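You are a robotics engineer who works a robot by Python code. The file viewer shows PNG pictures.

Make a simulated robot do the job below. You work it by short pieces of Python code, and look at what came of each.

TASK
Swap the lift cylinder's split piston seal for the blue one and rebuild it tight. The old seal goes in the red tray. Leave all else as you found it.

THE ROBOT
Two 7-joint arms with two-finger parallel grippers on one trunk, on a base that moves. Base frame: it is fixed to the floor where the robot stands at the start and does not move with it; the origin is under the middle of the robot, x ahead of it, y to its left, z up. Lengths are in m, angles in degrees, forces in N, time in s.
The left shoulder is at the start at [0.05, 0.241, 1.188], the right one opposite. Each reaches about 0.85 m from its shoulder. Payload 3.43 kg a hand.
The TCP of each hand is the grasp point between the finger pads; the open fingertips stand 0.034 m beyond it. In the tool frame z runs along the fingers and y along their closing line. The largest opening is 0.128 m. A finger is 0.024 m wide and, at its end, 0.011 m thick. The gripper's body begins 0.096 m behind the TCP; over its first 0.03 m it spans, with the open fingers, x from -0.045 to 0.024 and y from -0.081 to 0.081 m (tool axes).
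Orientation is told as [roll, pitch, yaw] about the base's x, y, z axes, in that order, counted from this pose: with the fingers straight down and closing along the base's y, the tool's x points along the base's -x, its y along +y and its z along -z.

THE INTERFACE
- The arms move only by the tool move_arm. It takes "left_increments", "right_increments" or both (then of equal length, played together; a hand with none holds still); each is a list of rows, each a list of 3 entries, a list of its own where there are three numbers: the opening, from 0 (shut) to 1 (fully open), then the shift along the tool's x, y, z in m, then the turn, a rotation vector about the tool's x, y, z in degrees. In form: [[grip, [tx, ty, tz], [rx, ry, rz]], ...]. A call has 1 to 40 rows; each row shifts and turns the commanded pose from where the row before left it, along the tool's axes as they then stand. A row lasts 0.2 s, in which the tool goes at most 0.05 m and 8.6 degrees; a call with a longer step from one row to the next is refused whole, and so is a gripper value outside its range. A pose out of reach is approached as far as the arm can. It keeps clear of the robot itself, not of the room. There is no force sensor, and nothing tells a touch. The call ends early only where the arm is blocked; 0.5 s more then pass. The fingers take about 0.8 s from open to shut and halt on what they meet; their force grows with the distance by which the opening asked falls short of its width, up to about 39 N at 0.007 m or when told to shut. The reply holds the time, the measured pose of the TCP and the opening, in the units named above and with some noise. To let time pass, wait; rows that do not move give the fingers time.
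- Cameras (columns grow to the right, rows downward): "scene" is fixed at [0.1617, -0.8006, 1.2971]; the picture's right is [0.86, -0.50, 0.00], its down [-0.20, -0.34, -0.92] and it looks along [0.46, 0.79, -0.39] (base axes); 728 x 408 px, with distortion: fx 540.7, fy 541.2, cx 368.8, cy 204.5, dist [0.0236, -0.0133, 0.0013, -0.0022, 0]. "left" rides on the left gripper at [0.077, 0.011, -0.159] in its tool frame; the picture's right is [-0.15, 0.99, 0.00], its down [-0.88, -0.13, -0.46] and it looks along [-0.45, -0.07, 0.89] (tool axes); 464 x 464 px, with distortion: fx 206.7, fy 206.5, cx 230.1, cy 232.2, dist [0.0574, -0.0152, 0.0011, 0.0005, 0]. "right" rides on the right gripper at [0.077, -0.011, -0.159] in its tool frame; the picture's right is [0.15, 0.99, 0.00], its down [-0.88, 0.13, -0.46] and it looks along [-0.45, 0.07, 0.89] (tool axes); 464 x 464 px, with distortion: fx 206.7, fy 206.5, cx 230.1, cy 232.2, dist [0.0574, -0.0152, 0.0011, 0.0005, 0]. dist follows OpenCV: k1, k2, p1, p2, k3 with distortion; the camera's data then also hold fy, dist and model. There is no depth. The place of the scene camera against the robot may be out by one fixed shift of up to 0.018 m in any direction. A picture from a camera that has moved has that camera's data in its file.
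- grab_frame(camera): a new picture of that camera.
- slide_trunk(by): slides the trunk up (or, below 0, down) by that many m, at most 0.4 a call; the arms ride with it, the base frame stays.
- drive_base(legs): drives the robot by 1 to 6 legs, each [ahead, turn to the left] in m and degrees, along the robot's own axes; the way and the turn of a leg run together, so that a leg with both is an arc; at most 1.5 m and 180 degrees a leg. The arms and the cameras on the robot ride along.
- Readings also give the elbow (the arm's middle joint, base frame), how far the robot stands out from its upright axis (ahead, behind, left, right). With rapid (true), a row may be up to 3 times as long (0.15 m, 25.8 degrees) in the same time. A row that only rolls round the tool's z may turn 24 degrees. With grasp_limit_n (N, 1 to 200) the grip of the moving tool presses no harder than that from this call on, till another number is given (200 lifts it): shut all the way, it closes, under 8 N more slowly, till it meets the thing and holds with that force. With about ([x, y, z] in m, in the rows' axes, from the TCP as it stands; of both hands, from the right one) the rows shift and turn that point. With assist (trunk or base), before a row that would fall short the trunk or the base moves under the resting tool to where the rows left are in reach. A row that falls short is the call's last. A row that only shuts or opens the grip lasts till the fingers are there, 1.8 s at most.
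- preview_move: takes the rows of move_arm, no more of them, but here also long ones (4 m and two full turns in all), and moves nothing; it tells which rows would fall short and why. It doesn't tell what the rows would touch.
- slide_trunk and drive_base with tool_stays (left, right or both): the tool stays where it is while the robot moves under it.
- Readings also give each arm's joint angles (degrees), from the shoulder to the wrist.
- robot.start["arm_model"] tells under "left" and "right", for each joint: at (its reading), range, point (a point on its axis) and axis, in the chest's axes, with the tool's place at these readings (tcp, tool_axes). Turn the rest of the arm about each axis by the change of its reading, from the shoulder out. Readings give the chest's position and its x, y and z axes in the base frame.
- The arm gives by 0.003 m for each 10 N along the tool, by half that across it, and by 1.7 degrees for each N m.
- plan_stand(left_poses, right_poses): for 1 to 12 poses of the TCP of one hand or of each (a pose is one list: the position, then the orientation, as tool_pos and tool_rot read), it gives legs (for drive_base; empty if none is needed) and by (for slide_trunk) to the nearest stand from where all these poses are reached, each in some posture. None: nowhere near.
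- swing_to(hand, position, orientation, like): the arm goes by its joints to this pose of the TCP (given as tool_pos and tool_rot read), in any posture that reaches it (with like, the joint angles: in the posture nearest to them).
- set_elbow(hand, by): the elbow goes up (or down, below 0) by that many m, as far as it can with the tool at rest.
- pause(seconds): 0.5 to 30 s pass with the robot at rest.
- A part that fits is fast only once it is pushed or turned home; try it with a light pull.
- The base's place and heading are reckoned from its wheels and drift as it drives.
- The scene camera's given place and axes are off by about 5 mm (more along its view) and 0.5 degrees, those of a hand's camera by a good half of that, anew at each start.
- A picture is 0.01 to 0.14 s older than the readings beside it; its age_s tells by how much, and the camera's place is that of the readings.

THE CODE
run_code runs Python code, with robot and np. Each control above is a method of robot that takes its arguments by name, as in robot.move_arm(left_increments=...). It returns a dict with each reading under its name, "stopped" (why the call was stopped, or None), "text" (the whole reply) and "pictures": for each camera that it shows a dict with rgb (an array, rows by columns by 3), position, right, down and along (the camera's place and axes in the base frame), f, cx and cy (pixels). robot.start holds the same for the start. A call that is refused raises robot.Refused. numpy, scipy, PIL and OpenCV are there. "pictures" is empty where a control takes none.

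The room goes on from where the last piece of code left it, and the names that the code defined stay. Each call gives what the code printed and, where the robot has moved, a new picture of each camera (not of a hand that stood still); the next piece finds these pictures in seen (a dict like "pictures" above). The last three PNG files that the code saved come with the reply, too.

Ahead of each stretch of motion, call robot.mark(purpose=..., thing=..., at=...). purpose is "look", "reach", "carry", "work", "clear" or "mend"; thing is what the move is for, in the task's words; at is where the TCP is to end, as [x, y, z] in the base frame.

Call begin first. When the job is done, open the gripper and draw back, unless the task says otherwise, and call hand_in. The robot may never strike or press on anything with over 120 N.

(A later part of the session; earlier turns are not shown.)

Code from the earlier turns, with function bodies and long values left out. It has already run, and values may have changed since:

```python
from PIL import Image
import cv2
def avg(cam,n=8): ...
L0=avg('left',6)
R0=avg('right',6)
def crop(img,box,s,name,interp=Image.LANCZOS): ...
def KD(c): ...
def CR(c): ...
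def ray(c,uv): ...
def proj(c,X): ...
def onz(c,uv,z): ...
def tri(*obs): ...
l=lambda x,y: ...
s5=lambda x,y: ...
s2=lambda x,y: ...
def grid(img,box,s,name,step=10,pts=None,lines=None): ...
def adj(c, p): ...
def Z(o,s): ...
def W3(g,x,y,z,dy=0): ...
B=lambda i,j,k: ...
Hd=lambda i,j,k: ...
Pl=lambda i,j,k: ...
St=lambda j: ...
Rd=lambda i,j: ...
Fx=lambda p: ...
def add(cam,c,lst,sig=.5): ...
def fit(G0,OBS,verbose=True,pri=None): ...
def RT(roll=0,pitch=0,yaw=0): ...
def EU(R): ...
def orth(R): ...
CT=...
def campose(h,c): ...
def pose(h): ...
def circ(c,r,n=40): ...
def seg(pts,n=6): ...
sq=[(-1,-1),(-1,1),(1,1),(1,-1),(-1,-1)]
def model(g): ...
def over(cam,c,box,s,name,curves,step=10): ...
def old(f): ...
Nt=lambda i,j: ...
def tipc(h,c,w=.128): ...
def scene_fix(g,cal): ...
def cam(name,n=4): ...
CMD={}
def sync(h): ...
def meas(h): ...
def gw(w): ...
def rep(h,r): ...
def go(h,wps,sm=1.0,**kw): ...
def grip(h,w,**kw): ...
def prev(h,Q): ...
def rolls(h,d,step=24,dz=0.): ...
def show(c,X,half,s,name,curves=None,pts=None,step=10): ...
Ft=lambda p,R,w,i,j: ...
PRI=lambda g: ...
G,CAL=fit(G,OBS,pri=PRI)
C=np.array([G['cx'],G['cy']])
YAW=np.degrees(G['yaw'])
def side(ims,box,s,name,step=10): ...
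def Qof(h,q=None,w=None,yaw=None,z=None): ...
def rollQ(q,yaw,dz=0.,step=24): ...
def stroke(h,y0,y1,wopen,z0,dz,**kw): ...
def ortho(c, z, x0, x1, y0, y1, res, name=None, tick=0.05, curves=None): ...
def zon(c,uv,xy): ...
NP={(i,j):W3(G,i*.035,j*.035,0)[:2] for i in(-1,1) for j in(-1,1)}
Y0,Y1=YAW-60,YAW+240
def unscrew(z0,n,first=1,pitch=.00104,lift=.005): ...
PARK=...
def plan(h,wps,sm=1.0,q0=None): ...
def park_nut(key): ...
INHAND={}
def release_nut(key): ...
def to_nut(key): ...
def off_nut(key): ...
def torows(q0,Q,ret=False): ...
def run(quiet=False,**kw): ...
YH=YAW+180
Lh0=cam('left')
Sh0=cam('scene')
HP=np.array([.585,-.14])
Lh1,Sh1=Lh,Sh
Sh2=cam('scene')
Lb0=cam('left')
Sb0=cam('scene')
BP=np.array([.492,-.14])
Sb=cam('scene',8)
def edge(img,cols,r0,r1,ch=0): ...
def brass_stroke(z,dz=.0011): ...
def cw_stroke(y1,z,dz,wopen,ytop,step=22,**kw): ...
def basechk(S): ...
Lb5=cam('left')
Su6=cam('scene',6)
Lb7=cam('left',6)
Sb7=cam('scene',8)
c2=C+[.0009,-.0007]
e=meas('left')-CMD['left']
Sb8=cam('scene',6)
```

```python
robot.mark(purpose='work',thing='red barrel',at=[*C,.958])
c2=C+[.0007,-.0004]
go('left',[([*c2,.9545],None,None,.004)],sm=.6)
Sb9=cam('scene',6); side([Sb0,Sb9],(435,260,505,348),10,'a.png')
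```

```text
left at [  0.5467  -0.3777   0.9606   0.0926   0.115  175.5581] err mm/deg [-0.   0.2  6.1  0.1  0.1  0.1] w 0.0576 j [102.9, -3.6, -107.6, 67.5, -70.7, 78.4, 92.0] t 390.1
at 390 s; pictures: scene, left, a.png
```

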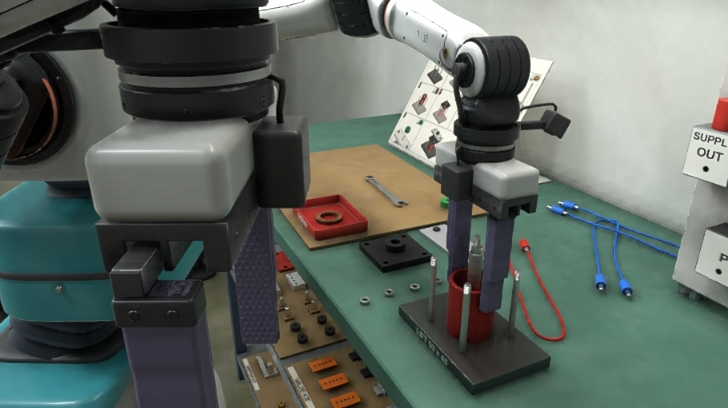

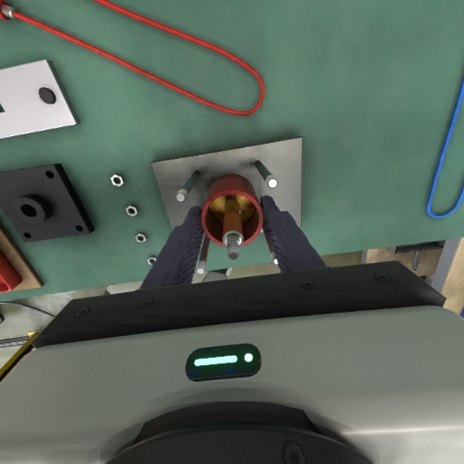

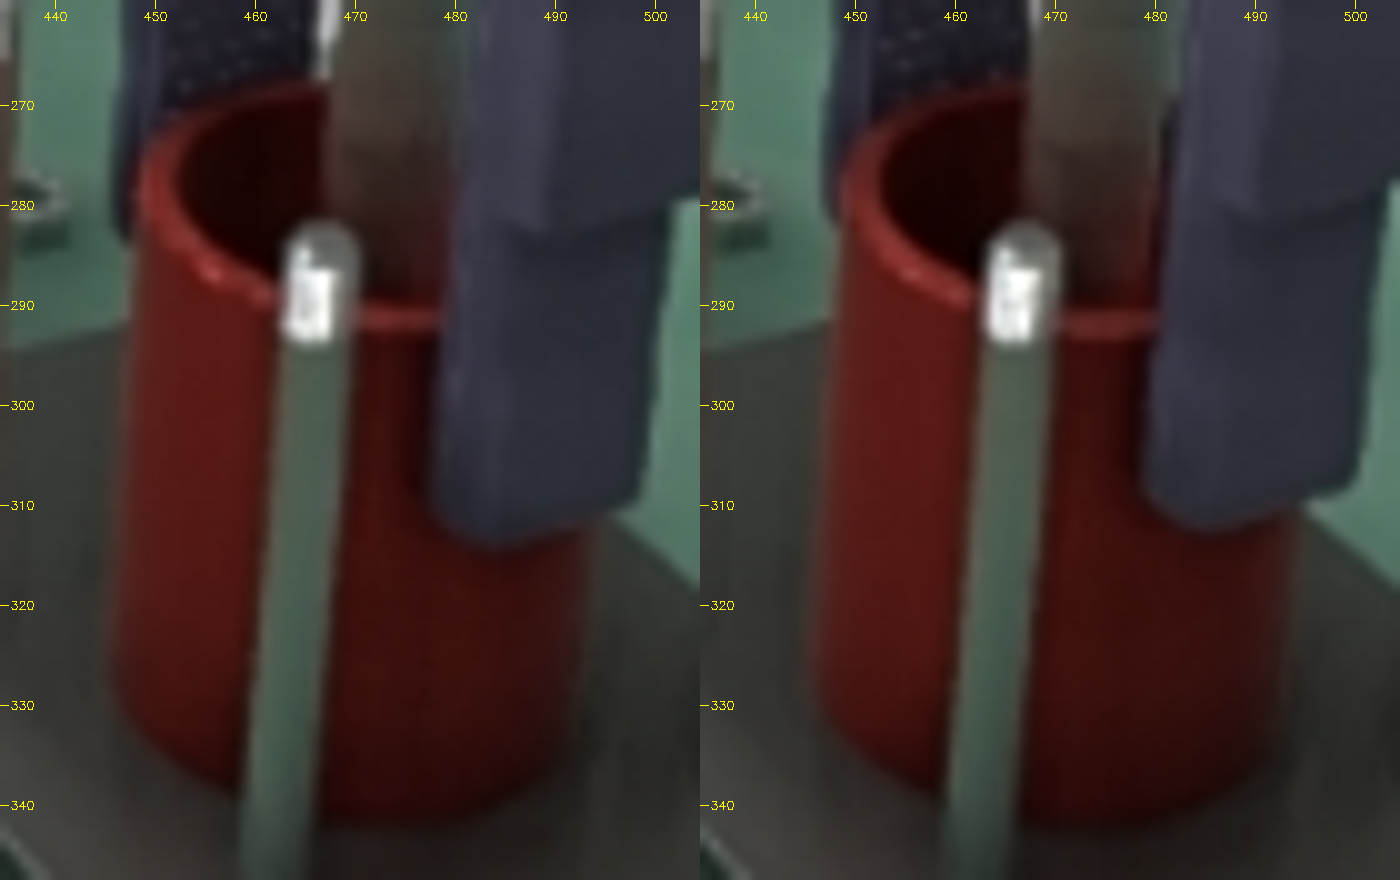

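```python
q=Qof('left',z=.9585); run(left=np.array([q,Qof('left',q,w=.072)]),quiet=True)
robot.mark(purpose='reach',thing='cylinder head',at=[*HP,.8955])
go('left',[([*C,.99],None,None,.025),([*C,1.05],None,.08,.035),([.553,-.33,1.056],None,.095,.04),([.58,-.18,1.0],None,.103,.05),([*HP,.94],None,.103,.04),([*HP,.8957],None,.102,.018)])
Lh5=cam('left'); Sh5=cam('scene',6)
side([Lh0,Lh5],(165,150,295,270),6,'b.png'); side([Sh2,Sh5],(435,228,505,348),8,'a.png')
```

```text
left at [  0.5849  -0.1395   0.8955   0.152   -0.4765 175.4549] err mm/deg [-0.1  0.5 -0.2  0.2 -0.5 -0. ] w 0.1025 j [104.8, 39.4, -118.3, 114.5, -86.6, 68.1, 96.3] t 393.9
at 394 s; pictures: scene, left, b.png, a.png
```

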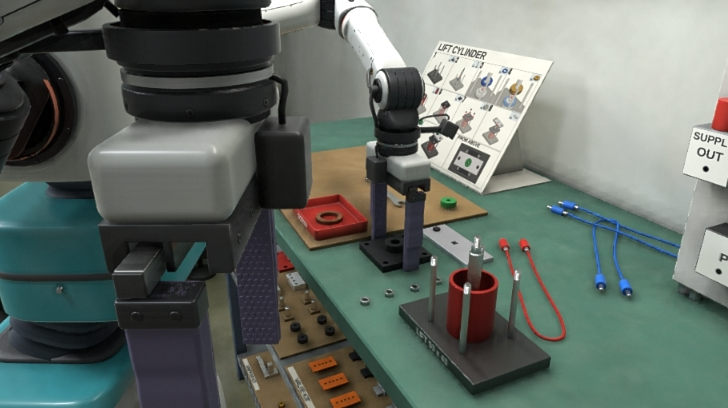

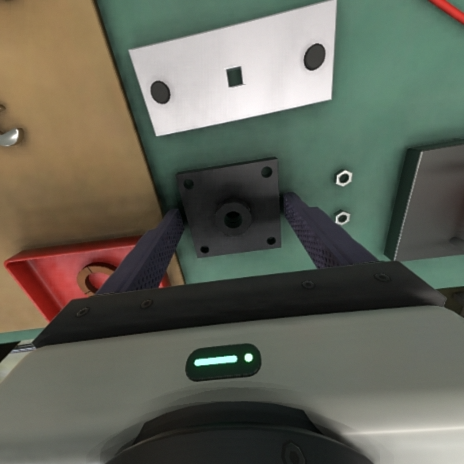

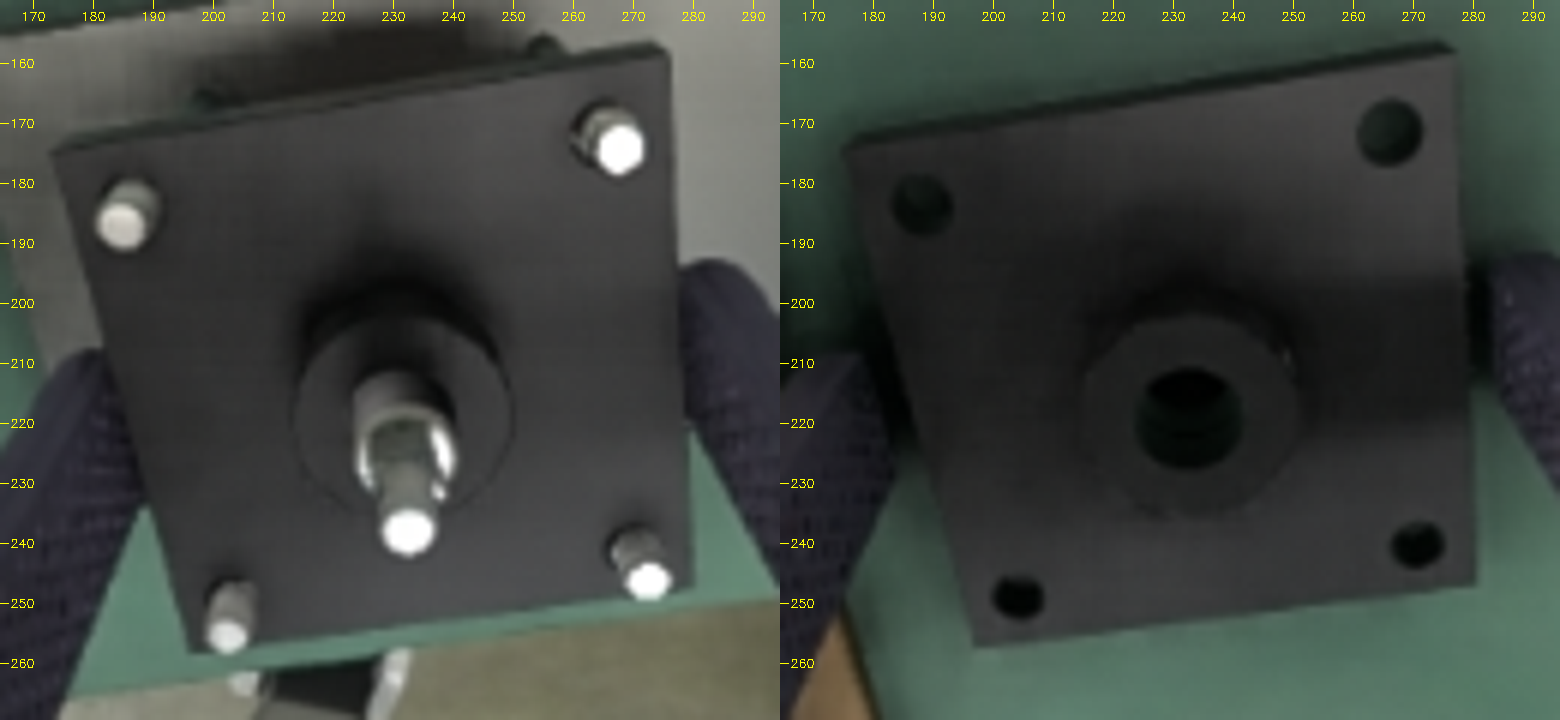

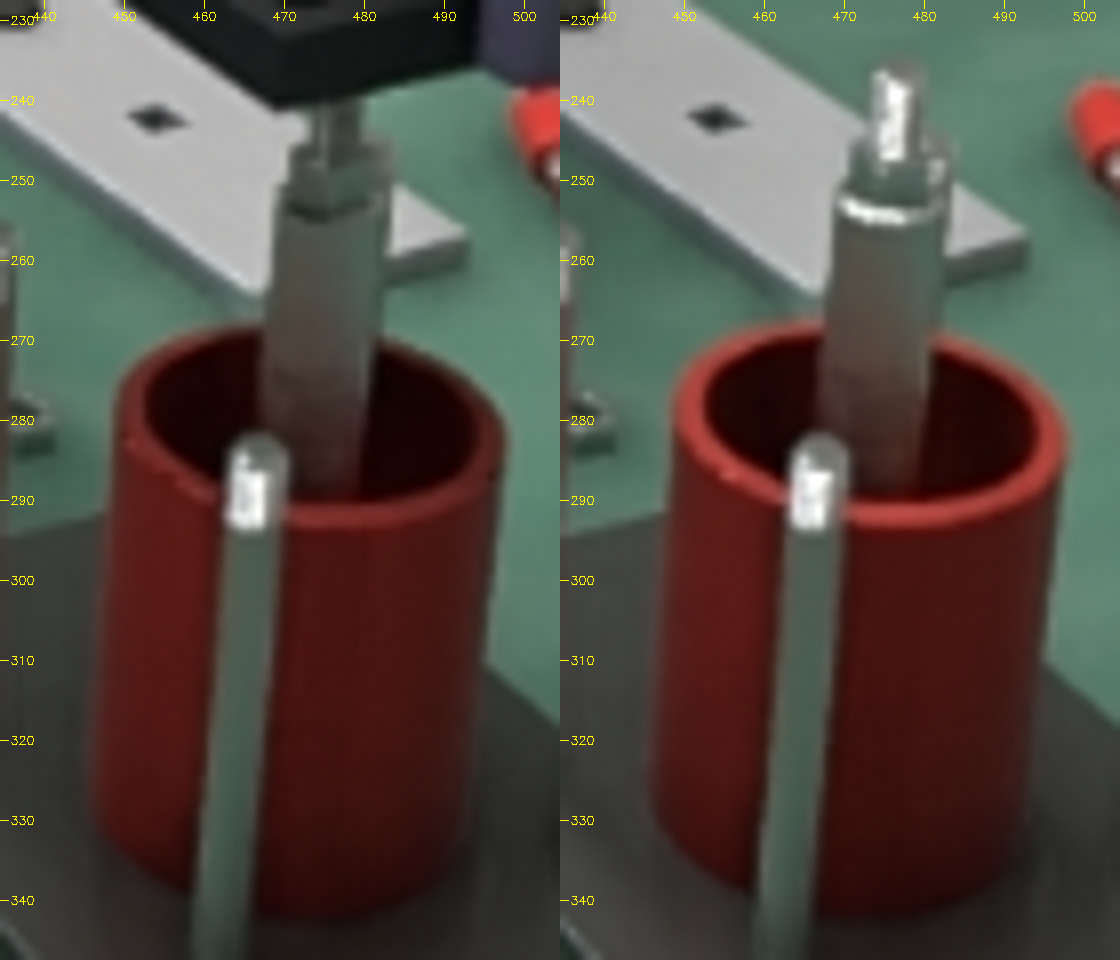

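```python
grip('left',0); Lh6=cam('left')
robot.mark(purpose='carry',thing='cylinder head',at=[*C,.982])
c2=C+[.0002,-.0005]
go('left',[([*HP,.93],None,None,.02),([.58,-.18,1.02],None,None,.045),([.555,-.31,1.066],None,None,.045),([*c2,1.062],None,None,.025),([*c2,1.048],None,None,.012),([*c2,1.026],None,None,.008)])
Lh7=cam('left',8); Sh7=cam('scene',8)
def gam(c,g=.55): d=dict(c); d['rgb']=(255*(c['rgb']/255.)**g).astype(np.uint8); return d
side([gam(Lh0),gam(Lh7)],(165,150,295,270),6,'b.png')
hz=1.026-.0018-.0354
show(gam(Sh7),[*C,.985],(62,48),9,'a.png',[seg([W3(G,i*.045,j*.045,hz+.011) for i,j in sq])]+[circ(W3(G,i*.035,j*.035,hz+.011),.005) for i,j in sq[:4]])
```

```text
left at [  0.5847  -0.1397   0.8956   0.1841  -0.4493 175.4419] err mm/deg [-0.3  0.3 -0.1  0.2 -0.4 -0.1] w 0.0897 j [104.8, 39.4, -118.3, 114.5, -86.6, 68.1, 96.3] t 395.0 
left at [  0.547   -0.3795   1.0252   0.1506  -0.4112 175.5333] err mm/deg [ 0.7 -1.4 -0.8  0.2 -0.4  0. ] w 0.0897 j [109.0, -3.5, -104.4, 65.4, -65.8, 84.4, 90.1] t 398.3 
a.png box (413, 202, 537, 298) s 9
at 398 s; pictures: scene, left, b.png, a.png
```

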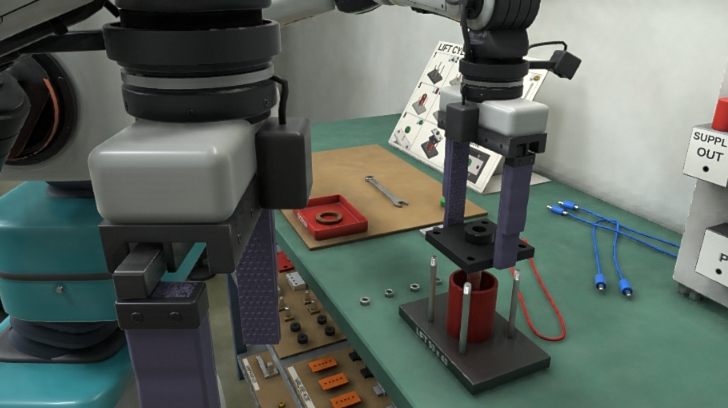

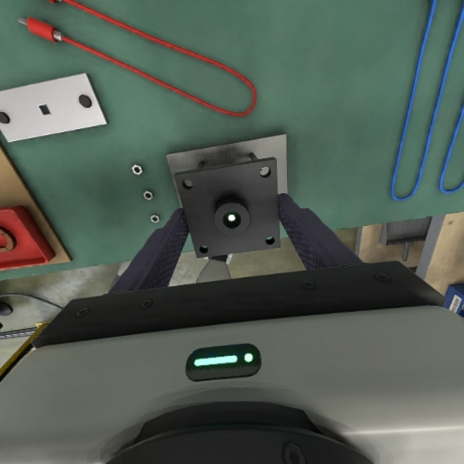

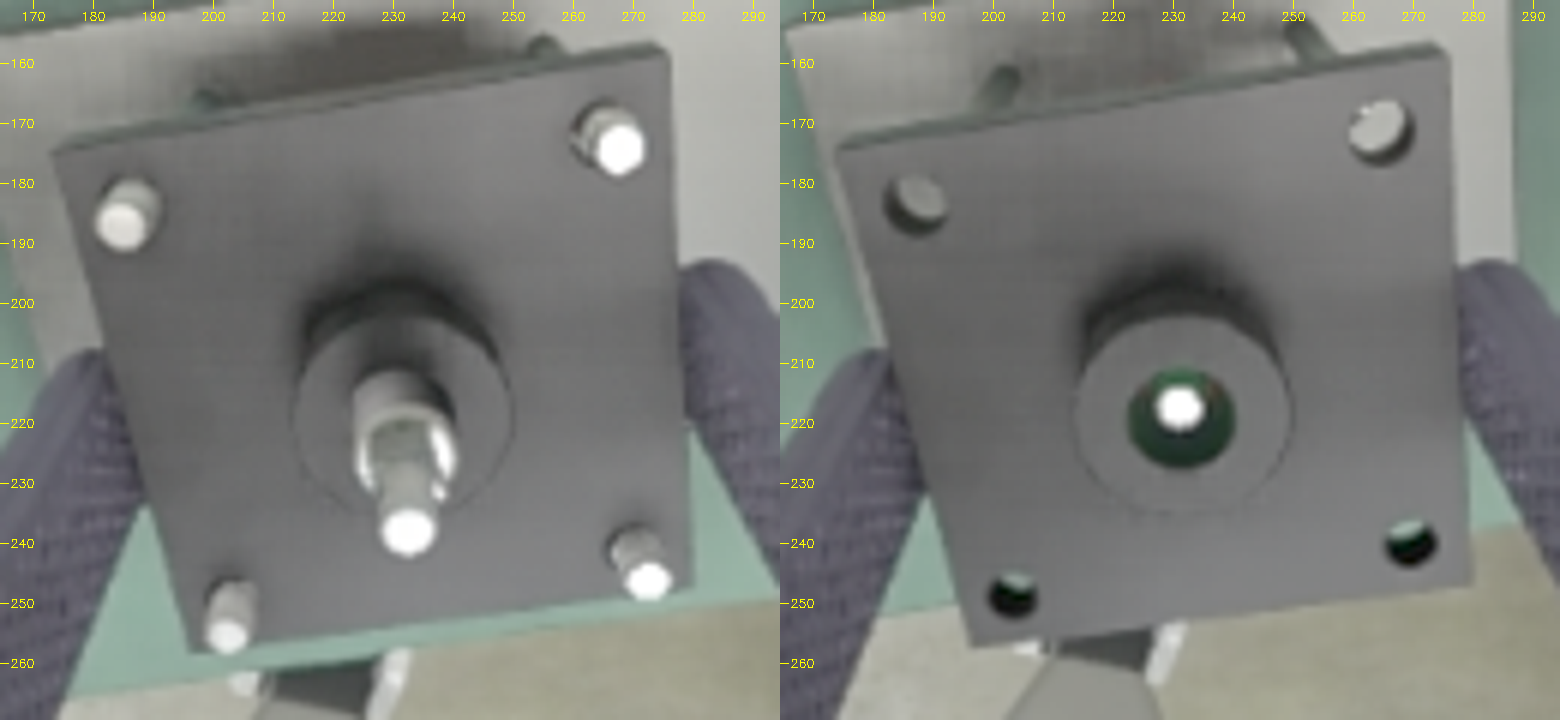

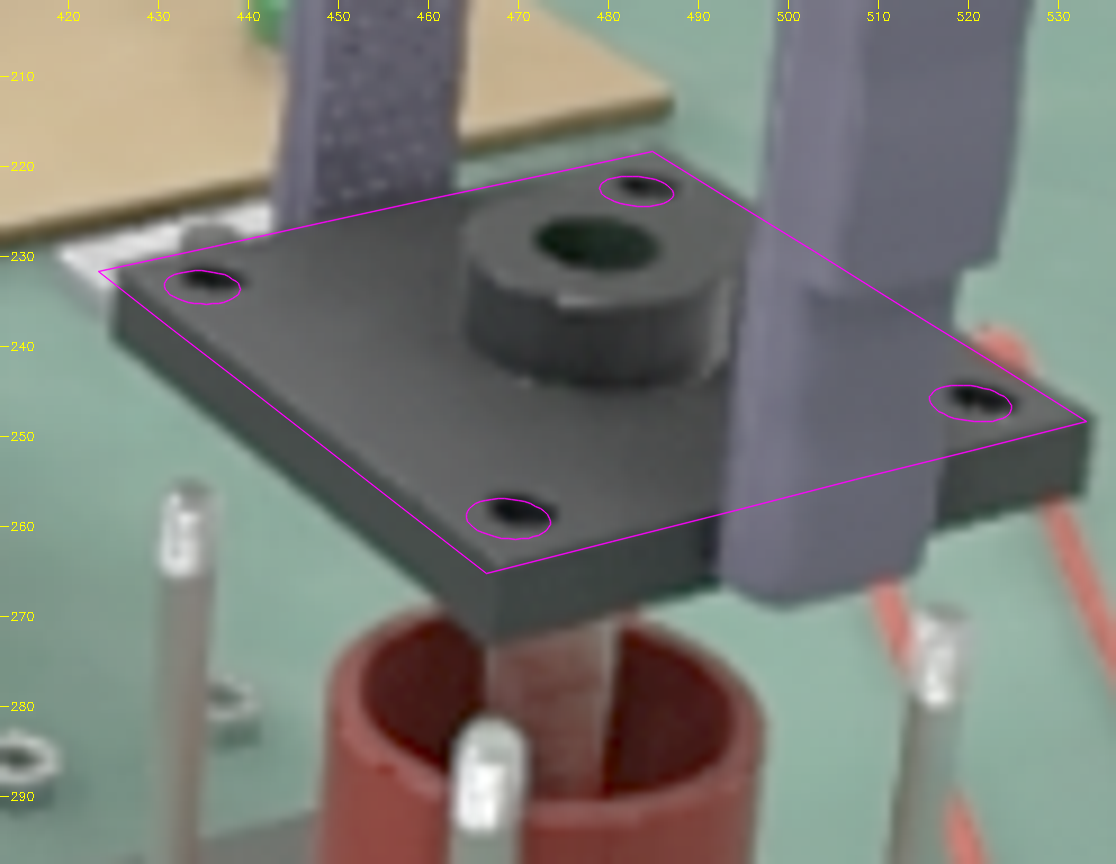

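```python
c2=C+[-.0010,-.0004]
go('left',[([*c2,1.025],None,None,.001),([*c2,1.0085],None,None,.004)],sm=.6)
Lh8=cam('left',8); Sh8=cam('scene',8)
side([gam(Lh1),gam(Lh8)],(165,150,295,270),6,'b.png')
hz=1.0085-.001-.0354
show(gam(Sh8),[*C,.975],(62,48),9,'a.png',[seg([W3(G,i*.045,j*.045,hz+.011) for i,j in sq])]+[circ(W3(G,i*.035,j*.035,hz+.011),.005) for i,j in sq[:4]])
```

```text
left at [  0.545   -0.3782   1.0072   0.1469  -0.4185 175.4459] err mm/deg [-0.1 -0.3 -1.3  0.1 -0.4 -0.1] w 0.0897 j [107.5, -3.3, -105.3, 66.7, -66.9, 82.5, 90.9] t 400.3 
a.png box (412, 210, 536, 306) s 9
at 400 s; pictures: scene, left, b.png, a.png
```

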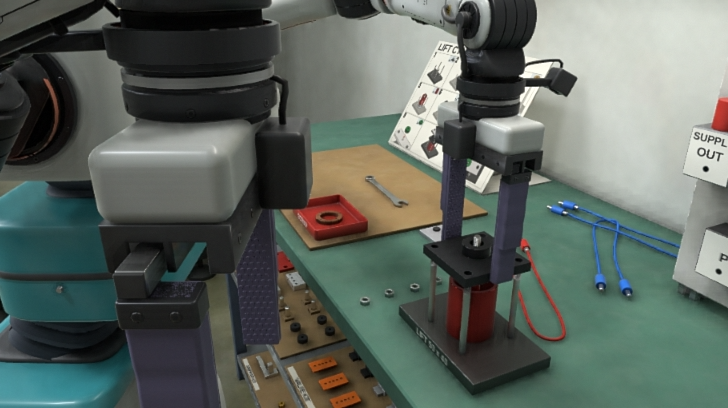

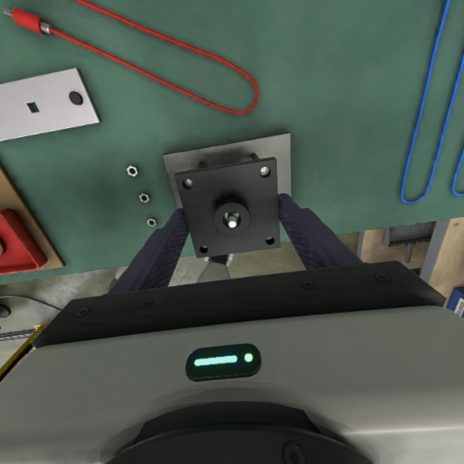

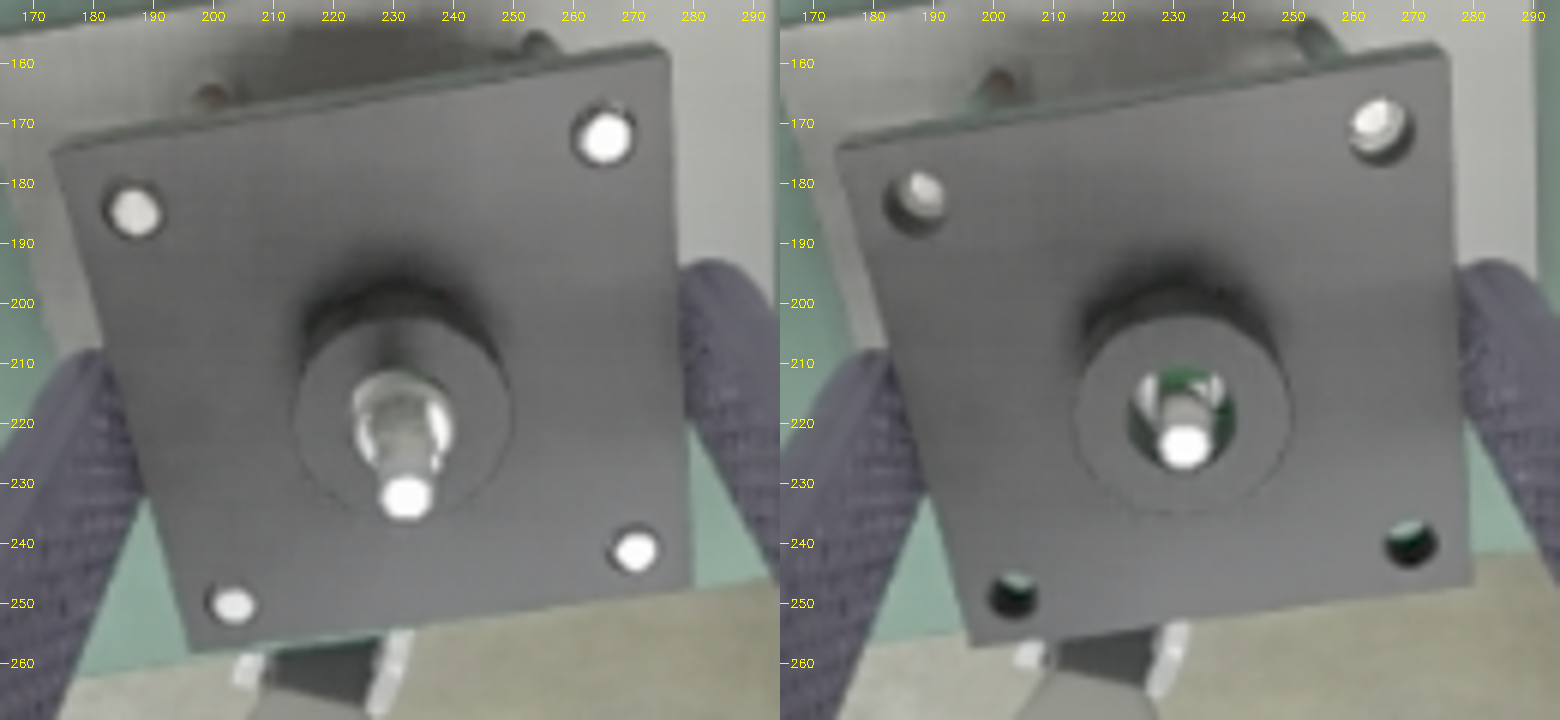

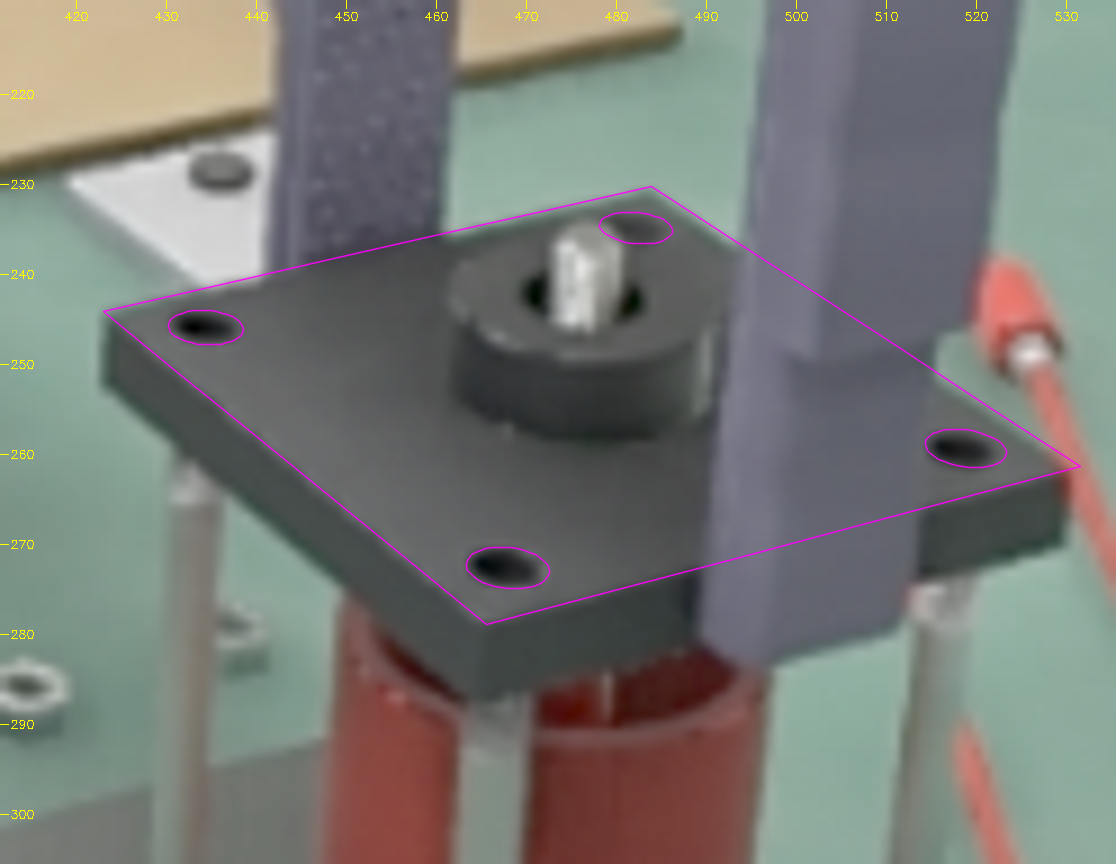

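```python
c2=C+[-.0006,-.0004]
go('left',[([*c2,.998],None,None,.003)],sm=.6)
e=meas('left')-CMD['left']
if e[2]<.002:
    robot.mark(purpose='work',thing='cylinder head',at=[*C,.982])
    go('left',[([*c2,.9795],None,None,.005)],sm=.6)
Lh9=cam('left',6); Sh9=cam('scene',6)
side([gam(Sh0),gam(Sh9)],(410,215,540,350),6,'a.png')
```

```text
left at [  0.5452  -0.3782   0.9984   0.1234  -0.4901 175.4288] err mm/deg [-0.3 -0.2  0.4  0.1 -0.5 -0.1] w 0.0897 j [106.6, -3.3, -105.9, 66.9, -67.5, 81.5, 91.0] t 401.7 
left at [  0.5464  -0.3776   0.9828   0.2997  -0.4651 175.4127] err mm/deg [ 0.9  0.4  3.3  0.3 -0.5 -0.1] w 0.0897 j [105.2, -3.4, -106.8, 67.2, -68.4, 80.1, 91.2] t 402.8
at 403 s; pictures: scene, left, a.png
```

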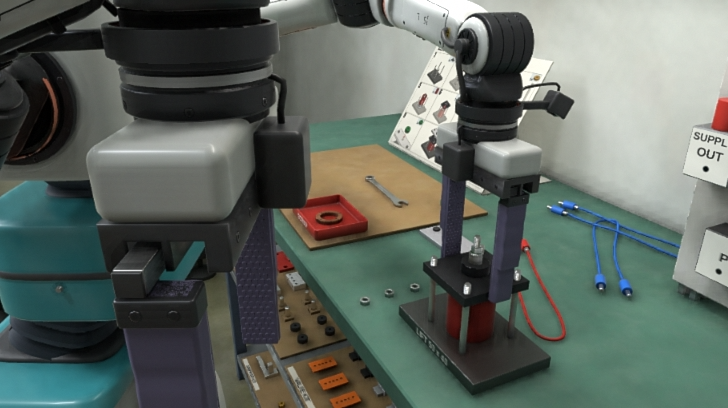

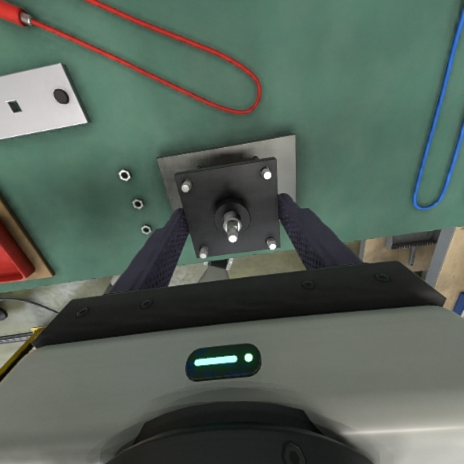

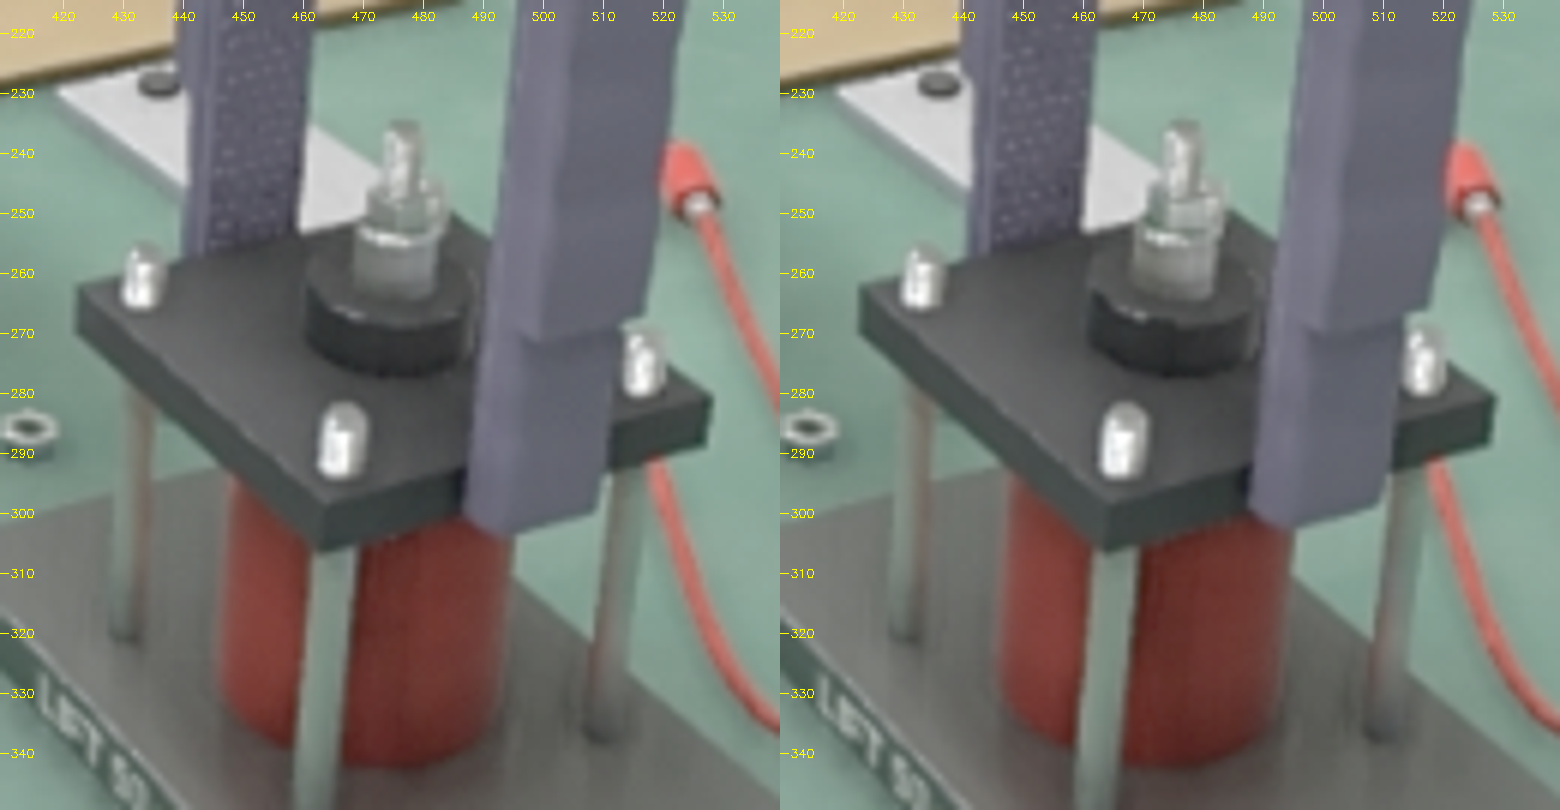

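```python
def toolcam(h='left'):
    p,Rc=CT[h]; c=dict(L0 if h=='left' else R0); c['position']=p; c['right'],c['down'],c['along']=Rc; return adj(c,CAL[h])
TC=toolcam()
def txy(uv,zt): return onz(TC,uv,zt)[:2]
def hole(c,guess=(231.4,214.3),r=9):
    g=c['rgb'].astype(float).mean(2); s=8
    x0,y0=int(guess[0])-r-3,int(guess[1])-r-3; n=2*r+7
    P_=cv2.resize(g[y0:y0+n,x0:x0+n],None,fx=s,fy=s,interpolation=cv2.INTER_CUBIC).astype('f4')
    yy,xx=np.mgrid[-7*s:7*s+1,-7*s:7*s+1]/s; rr=np.hypot(xx,yy/.94)
    T=((rr>4.2)&(rr<6.3)).astype('f4'); T=cv2.GaussianBlur(T,(0,0),4)
    m=cv2.matchTemplate(P_,T,cv2.TM_CCOEFF_NORMED); _,v,_,loc=cv2.minMaxLoc(m)
    return np.array([x0+(loc[0]+7*s+.5)/s-.5,y0+(loc[1]+7*s+.5)/s-.5]),v
print('axis px',proj(TC,[[0,0,z] for z in(.02,.025,.028,.03,.034)]))
for k,c in INHAND.items(): uv,v=hole(c); print(k,uv,round(v,2),txy(uv,.0275)*1e3)
print('on rod',txy((231.5,214.5),.029)*1e3,'knob',txy((231.7,217.5),.021)*1e3)
q=Qof('left',z=.982); run(left=np.array([q,Qof('left',q,w=.103)]),quiet=True)
def to_park(key,first=False):
    p=PARK[key]; n=CMD['left'][:2].copy(); y=CMD['left'][5]
    robot.mark(purpose='reach',thing='tie-rod nut',at=[*p,.895])
    if first: w=[([*n,1.02],None,None,.025),([*n,1.05],None,.09,.03),([.52,-.31,1.05],None,.05,.04)]
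    elif n[1]>-.38: w=[([*n,1.005],None,None,.012),([*n,1.022],y+8,None,.02),([n[0]*.7+p[0]*.3,-.30,1.025],y+25,None,.04)]
    else:
        s=np.sign(n[0]-C[0]); w=[([*n,1.005],None,None,.012),([*n,1.025],y+8,None,.02),([n[0]+.012*s,-.395,1.048],y+20,None,.03),([n[0]+.012*s,-.32,1.048],y+38,None,.045)]
    ye=YAW+180 if first else YAW+60*np.floor((w[-1][1]+45-YAW)/60)
    y1=y if first else w[-1][1]
    w+=[([*p,.975],(y1+ye)/2,.026,.045),([*p,.915],ye,.024,.035),([*p,.8945],ye,.023,.012)]
    go('left',w)
    c=cam('left'); uv,v=hole(c); off=txy(uv,.0275); print('nut px',uv,round(v,2),'off mm',off*1e3); return c,off
c,off=to_park((-1,1),True)
grid(c['rgb'],(206,190,256,240),12,'a.png',pts=[hole(c)[0]]);
```

```text
axis px [[231.6106 217.6872]
 [231.5706 215.652 ]
 [231.5475 214.4733]
 [231.5324 213.7043]
 [231.5031 212.2054]]
(-1, 1) [231.0625 214.1875] 0.9 [ 0.5762 -0.4001]
(1, 1) [231.3125 212.6875] 0.89 [2.1047 0.0765]
(1, -1) [231.4375 213.6875] 0.9 [1.0437 0.0422]
(-1, -1) [231.4375 214.4375] 0.88 [ 0.2584 -0.0748]
on rod [-0.4302 -0.104 ] knob [-0.2475  0.0576]
left at [  0.4744  -0.2395   0.8952  -0.0438  -0.1722 175.4287] err mm/deg [-0.7  0.5  0.7 -0.  -0.2 -0.1] w 0.0235 j [105.6, 13.2, -116.2, 111.2, -82.7, 63.8, 117.5] t 406.4 
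nut px [232.4375 213.9375] 0.89 off mm [0.6338 0.9744]
at 406 s; pictures: scene, left, a.png
```

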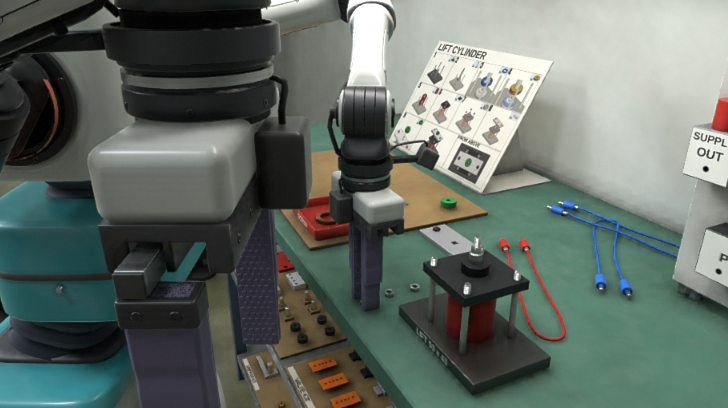

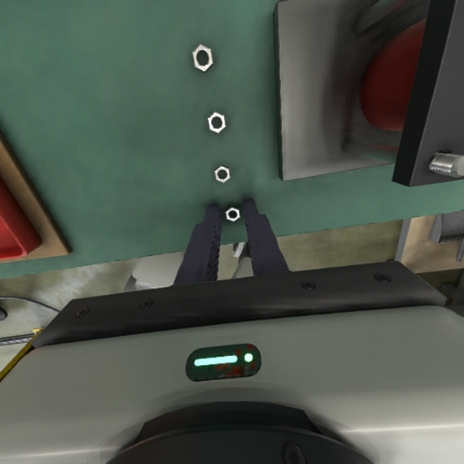

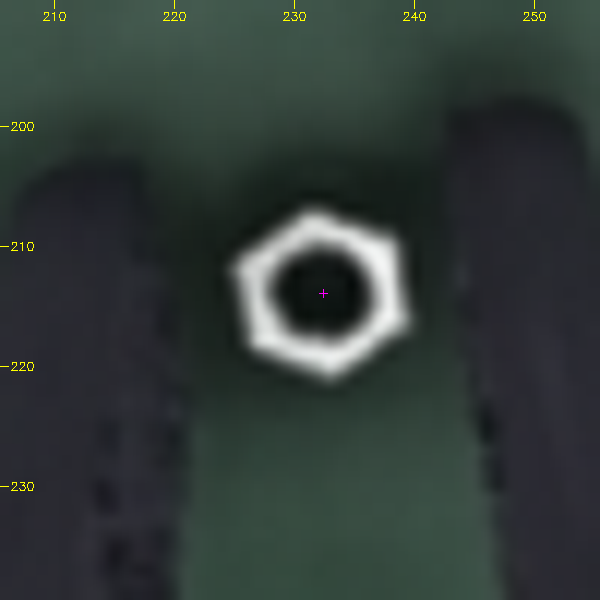

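```python
NOFF=np.array([.0002,0.])
def carry_nut(key):
    w=grip('left',0); assert .0112<w<.0130,w
    c=cam('left'); uv,v=hole(c); off=txy(uv,.028); print('in hand',uv,off*1e3)
    n=NP[key]+NOFF-(RT(0,0,Y1)@[off[0]+.0003,0,0])[:2]; p=CMD['left'][:2].copy(); y=CMD['left'][5]
    robot.mark(purpose='carry',thing='tie-rod nut',at=[*n,.997])
    L=11 if key[1]>0 else 14
    ye=min(Y1,y+8*L); f=lambda t:y+(ye-y)*t
    w=[([*p,.915],None,None,.018),([p[0],p[1]-.01,.985],f(.3),None,.04)]
    if key[1]>0: w+=[([n[0]+.01*key[0],-.305,1.026],f(.7),None,.04),([*n,1.022],f(1),None,.025)]
    else: w+=[([n[0]+.012*key[0],-.31,1.048],f(.55),None,.04),([n[0]+.012*key[0],-.395,1.048],f(.85),None,.04),([*n,1.024],f(1),None,.025)]
    Q=list(plan('left',w))
    if Y1-ye>12: Q+=rollQ(Q[-1],Y1-8)
    Q+=list(plan('left',[([*n,1.012],Y1,None,.01),([*n,1.0055],Y1,None,.005)],sm=.8,q0=Q[-1]))
    run(left=np.array(Q))
def look_nut(key):
    Lx=cam('left',6); Sx=cam('scene',8); n=NP[key]
    u=proj(Sx,[*n,.97])[0].astype(int)
    a=grid(gam(Sx,.7)['rgb'],(u[0]-16,u[1]-18,u[0]+16,u[1]+14),20,None,5,lines=[proj(Sx,seg([[*n,.955],[*n,.985]]))])
    b=grid(gam(Lx,.7)['rgb'],(216,197,248,229),20,None,5,pts=proj(TC,[[0,0,CMD['left'][2]-.968]]))
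    Image.fromarray(np.hstack([a,b])).save('a.png'); return Lx,Sx
carry_nut((-1,1)); Lx,Sx=look_nut((-1,1))
```

```text
left at [  0.4743  -0.2395   0.8952  -0.0442  -0.1786 175.4414] err mm/deg [-0.7  0.5  0.7 -0.  -0.2 -0.1] w 0.0121 j [105.6, 13.2, -116.3, 111.2, -82.7, 63.8, 117.5] t 407.1 
in hand [231.3125 214.3125] [ 0.2041 -0.2039]
left at [  0.5146  -0.3409   1.0065   0.0233  -0.5429 235.4632] err mm/deg [ 0.8 -0.6  1.   0.  -0.5 -0. ] w 0.0121 j [115.3, 1.4, -111.5, 83.1, -61.1, 74.1, 157.6] t 410.2
at 410 s; pictures: scene, left, a.png
```

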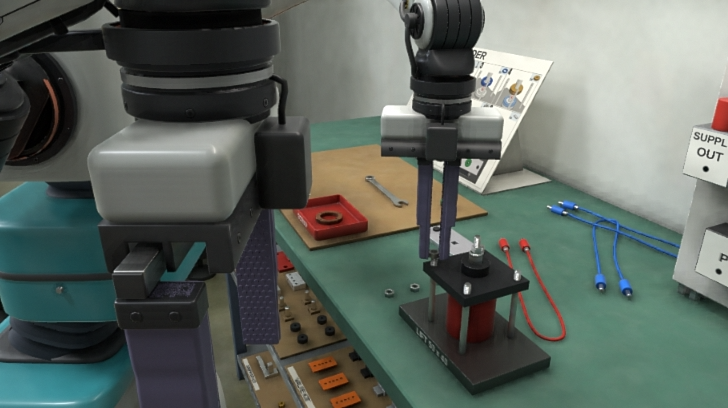

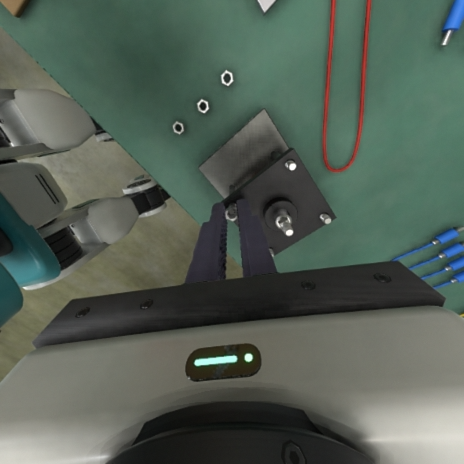

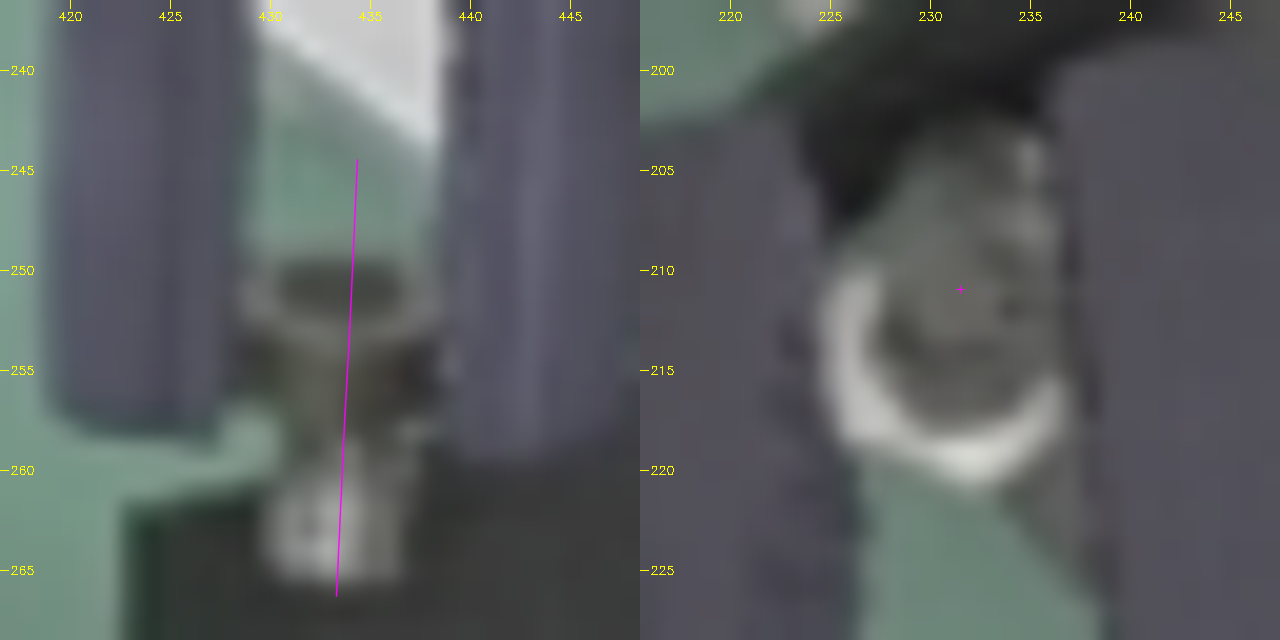

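```python
def start_nut(dxy=(0,0)):
    n=CMD['left'][:2]+dxy
    go('left',[([*n,1.0045],None,None,.001),([*n,.9955],None,None,.003)],sm=.6)
    e=meas('left')-CMD['left']
    if e[2]>.0045: print('NOT DOWN'); return False
    S_a=cam('scene',6)
    robot.mark(purpose='work',thing='tie-rod nut',at=[*n,.9925])
    run(left=np.array(rollQ(Qof('left'),Y0,-.001)))
    Q=[Qof('left',w=.021)]; Q+=rollQ(Q[-1],Y1,.9962-Q[-1][2]); run(left=np.array(Q),quiet=True)
    S_b=cam('scene',6); L_b=cam('left',4)
    u=proj(S_a,[*n,.965])[0].astype(int)
    Image.fromarray(np.hstack([grid(gam(s,.7)['rgb'],(u[0]-14,u[1]-14,u[0]+14,u[1]+14),18,None,5) for s in(S_a,S_b)]+[grid(gam(L_b,.7)['rgb'],(218,200,246,228),18,None,5)])).save('a.png'); return True
start_nut((.0005,-.0004))
```

```text
left at [  0.5142  -0.3399   0.9994   0.0067  -0.443  235.4889] err mm/deg [-0.1  0.8  3.9  0.  -0.4 -0. ] w 0.0121 j [114.7, 1.2, -112.0, 83.0, -61.6, 73.5, 157.6] t 411.4 
left at [  0.5151  -0.3401   0.9997  -0.3082   0.1426 -64.8111] err mm/deg [ 0.8  0.5  5.2 -0.3  0.1 -0.3] w 0.0121 j [97.8, 4.3, -90.9, 82.6, -82.0, 90.7, -137.2] t 414.5
at 418 s; pictures: scene, left, a.png
```

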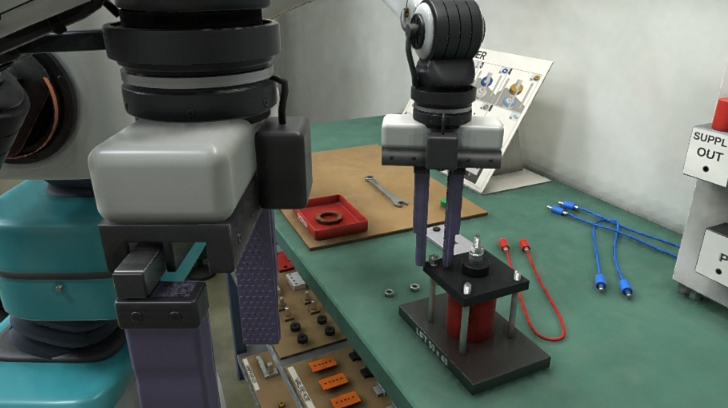

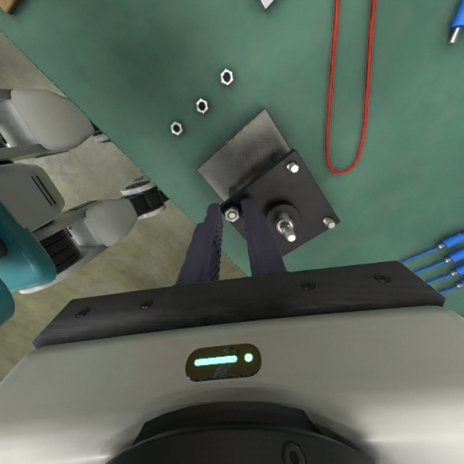

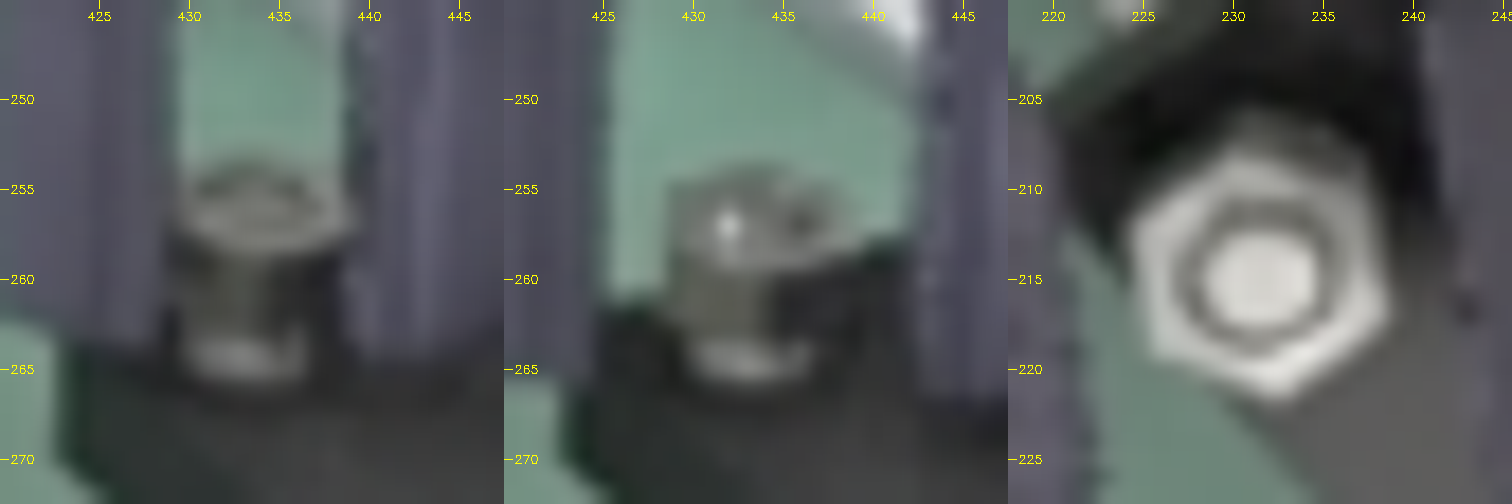

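```python
def run_down(last=180):
    Q=[Qof('left',w=0)]; Q+=rollQ(Q[-1],Y0,-.001); run(left=np.array(Q))
    for z,y1 in((.9952,Y0),(.9942,Y0),(.9932,Y1-last)):
        r=cw_stroke(y1,z,-.001*(Y1-y1)/300,.021,Y1,24)
def peek(key):
    Lx=cam('left',4); Sx=cam('scene',6); n=NP[key]; u=proj(Sx,[*n,.965])[0].astype(int)
    Image.fromarray(np.hstack([grid(gam(Sx,.7)['rgb'],(u[0]-20,u[1]-20,u[0]+20,u[1]+20),14,None,5),grid(gam(Lx,.7)['rgb'],(212,194,252,234),14,None,5)])).save('a.png')
run_down(150); peek((-1,1))
```

```text
left at [  0.5152  -0.341    0.9953  -0.3322   0.1264 -64.8899] err mm/deg [ 0.9 -0.4  0.1 -0.3  0.1 -0.4] w 0.0122 j [96.9, 4.5, -90.4, 82.8, -82.8, 90.8, -137.1] t 421.7 
left at [  0.5146  -0.3392   0.9933  -0.2895   0.0441 -64.5615] err mm/deg [ 0.3  1.5 -0.9 -0.3  0.  -0.1] w 0.0122 j [97.4, 4.5, -91.3, 83.0, -82.4, 89.9, -136.8] t 428.9 
left at [  0.5146  -0.3413   0.9937  -0.4276   0.2629 -64.5551] err mm/deg [ 0.3 -0.6  0.5 -0.4  0.3 -0.1] w 0.0122 j [96.0, 4.4, -90.0, 82.7, -83.6, 91.1, -136.9] t 436.0 
left at [ 0.5149 -0.3398  0.9934  0.1346  0.0191 85.4302] err mm/deg [ 0.7  0.8  0.7  0.1  0.  -0.1] w 0.0121 j [102.2, 3.9, -97.5, 82.9, -76.9, 84.9, 12.4] t 442.0
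at 442 s; pictures: scene, left, a.png
```

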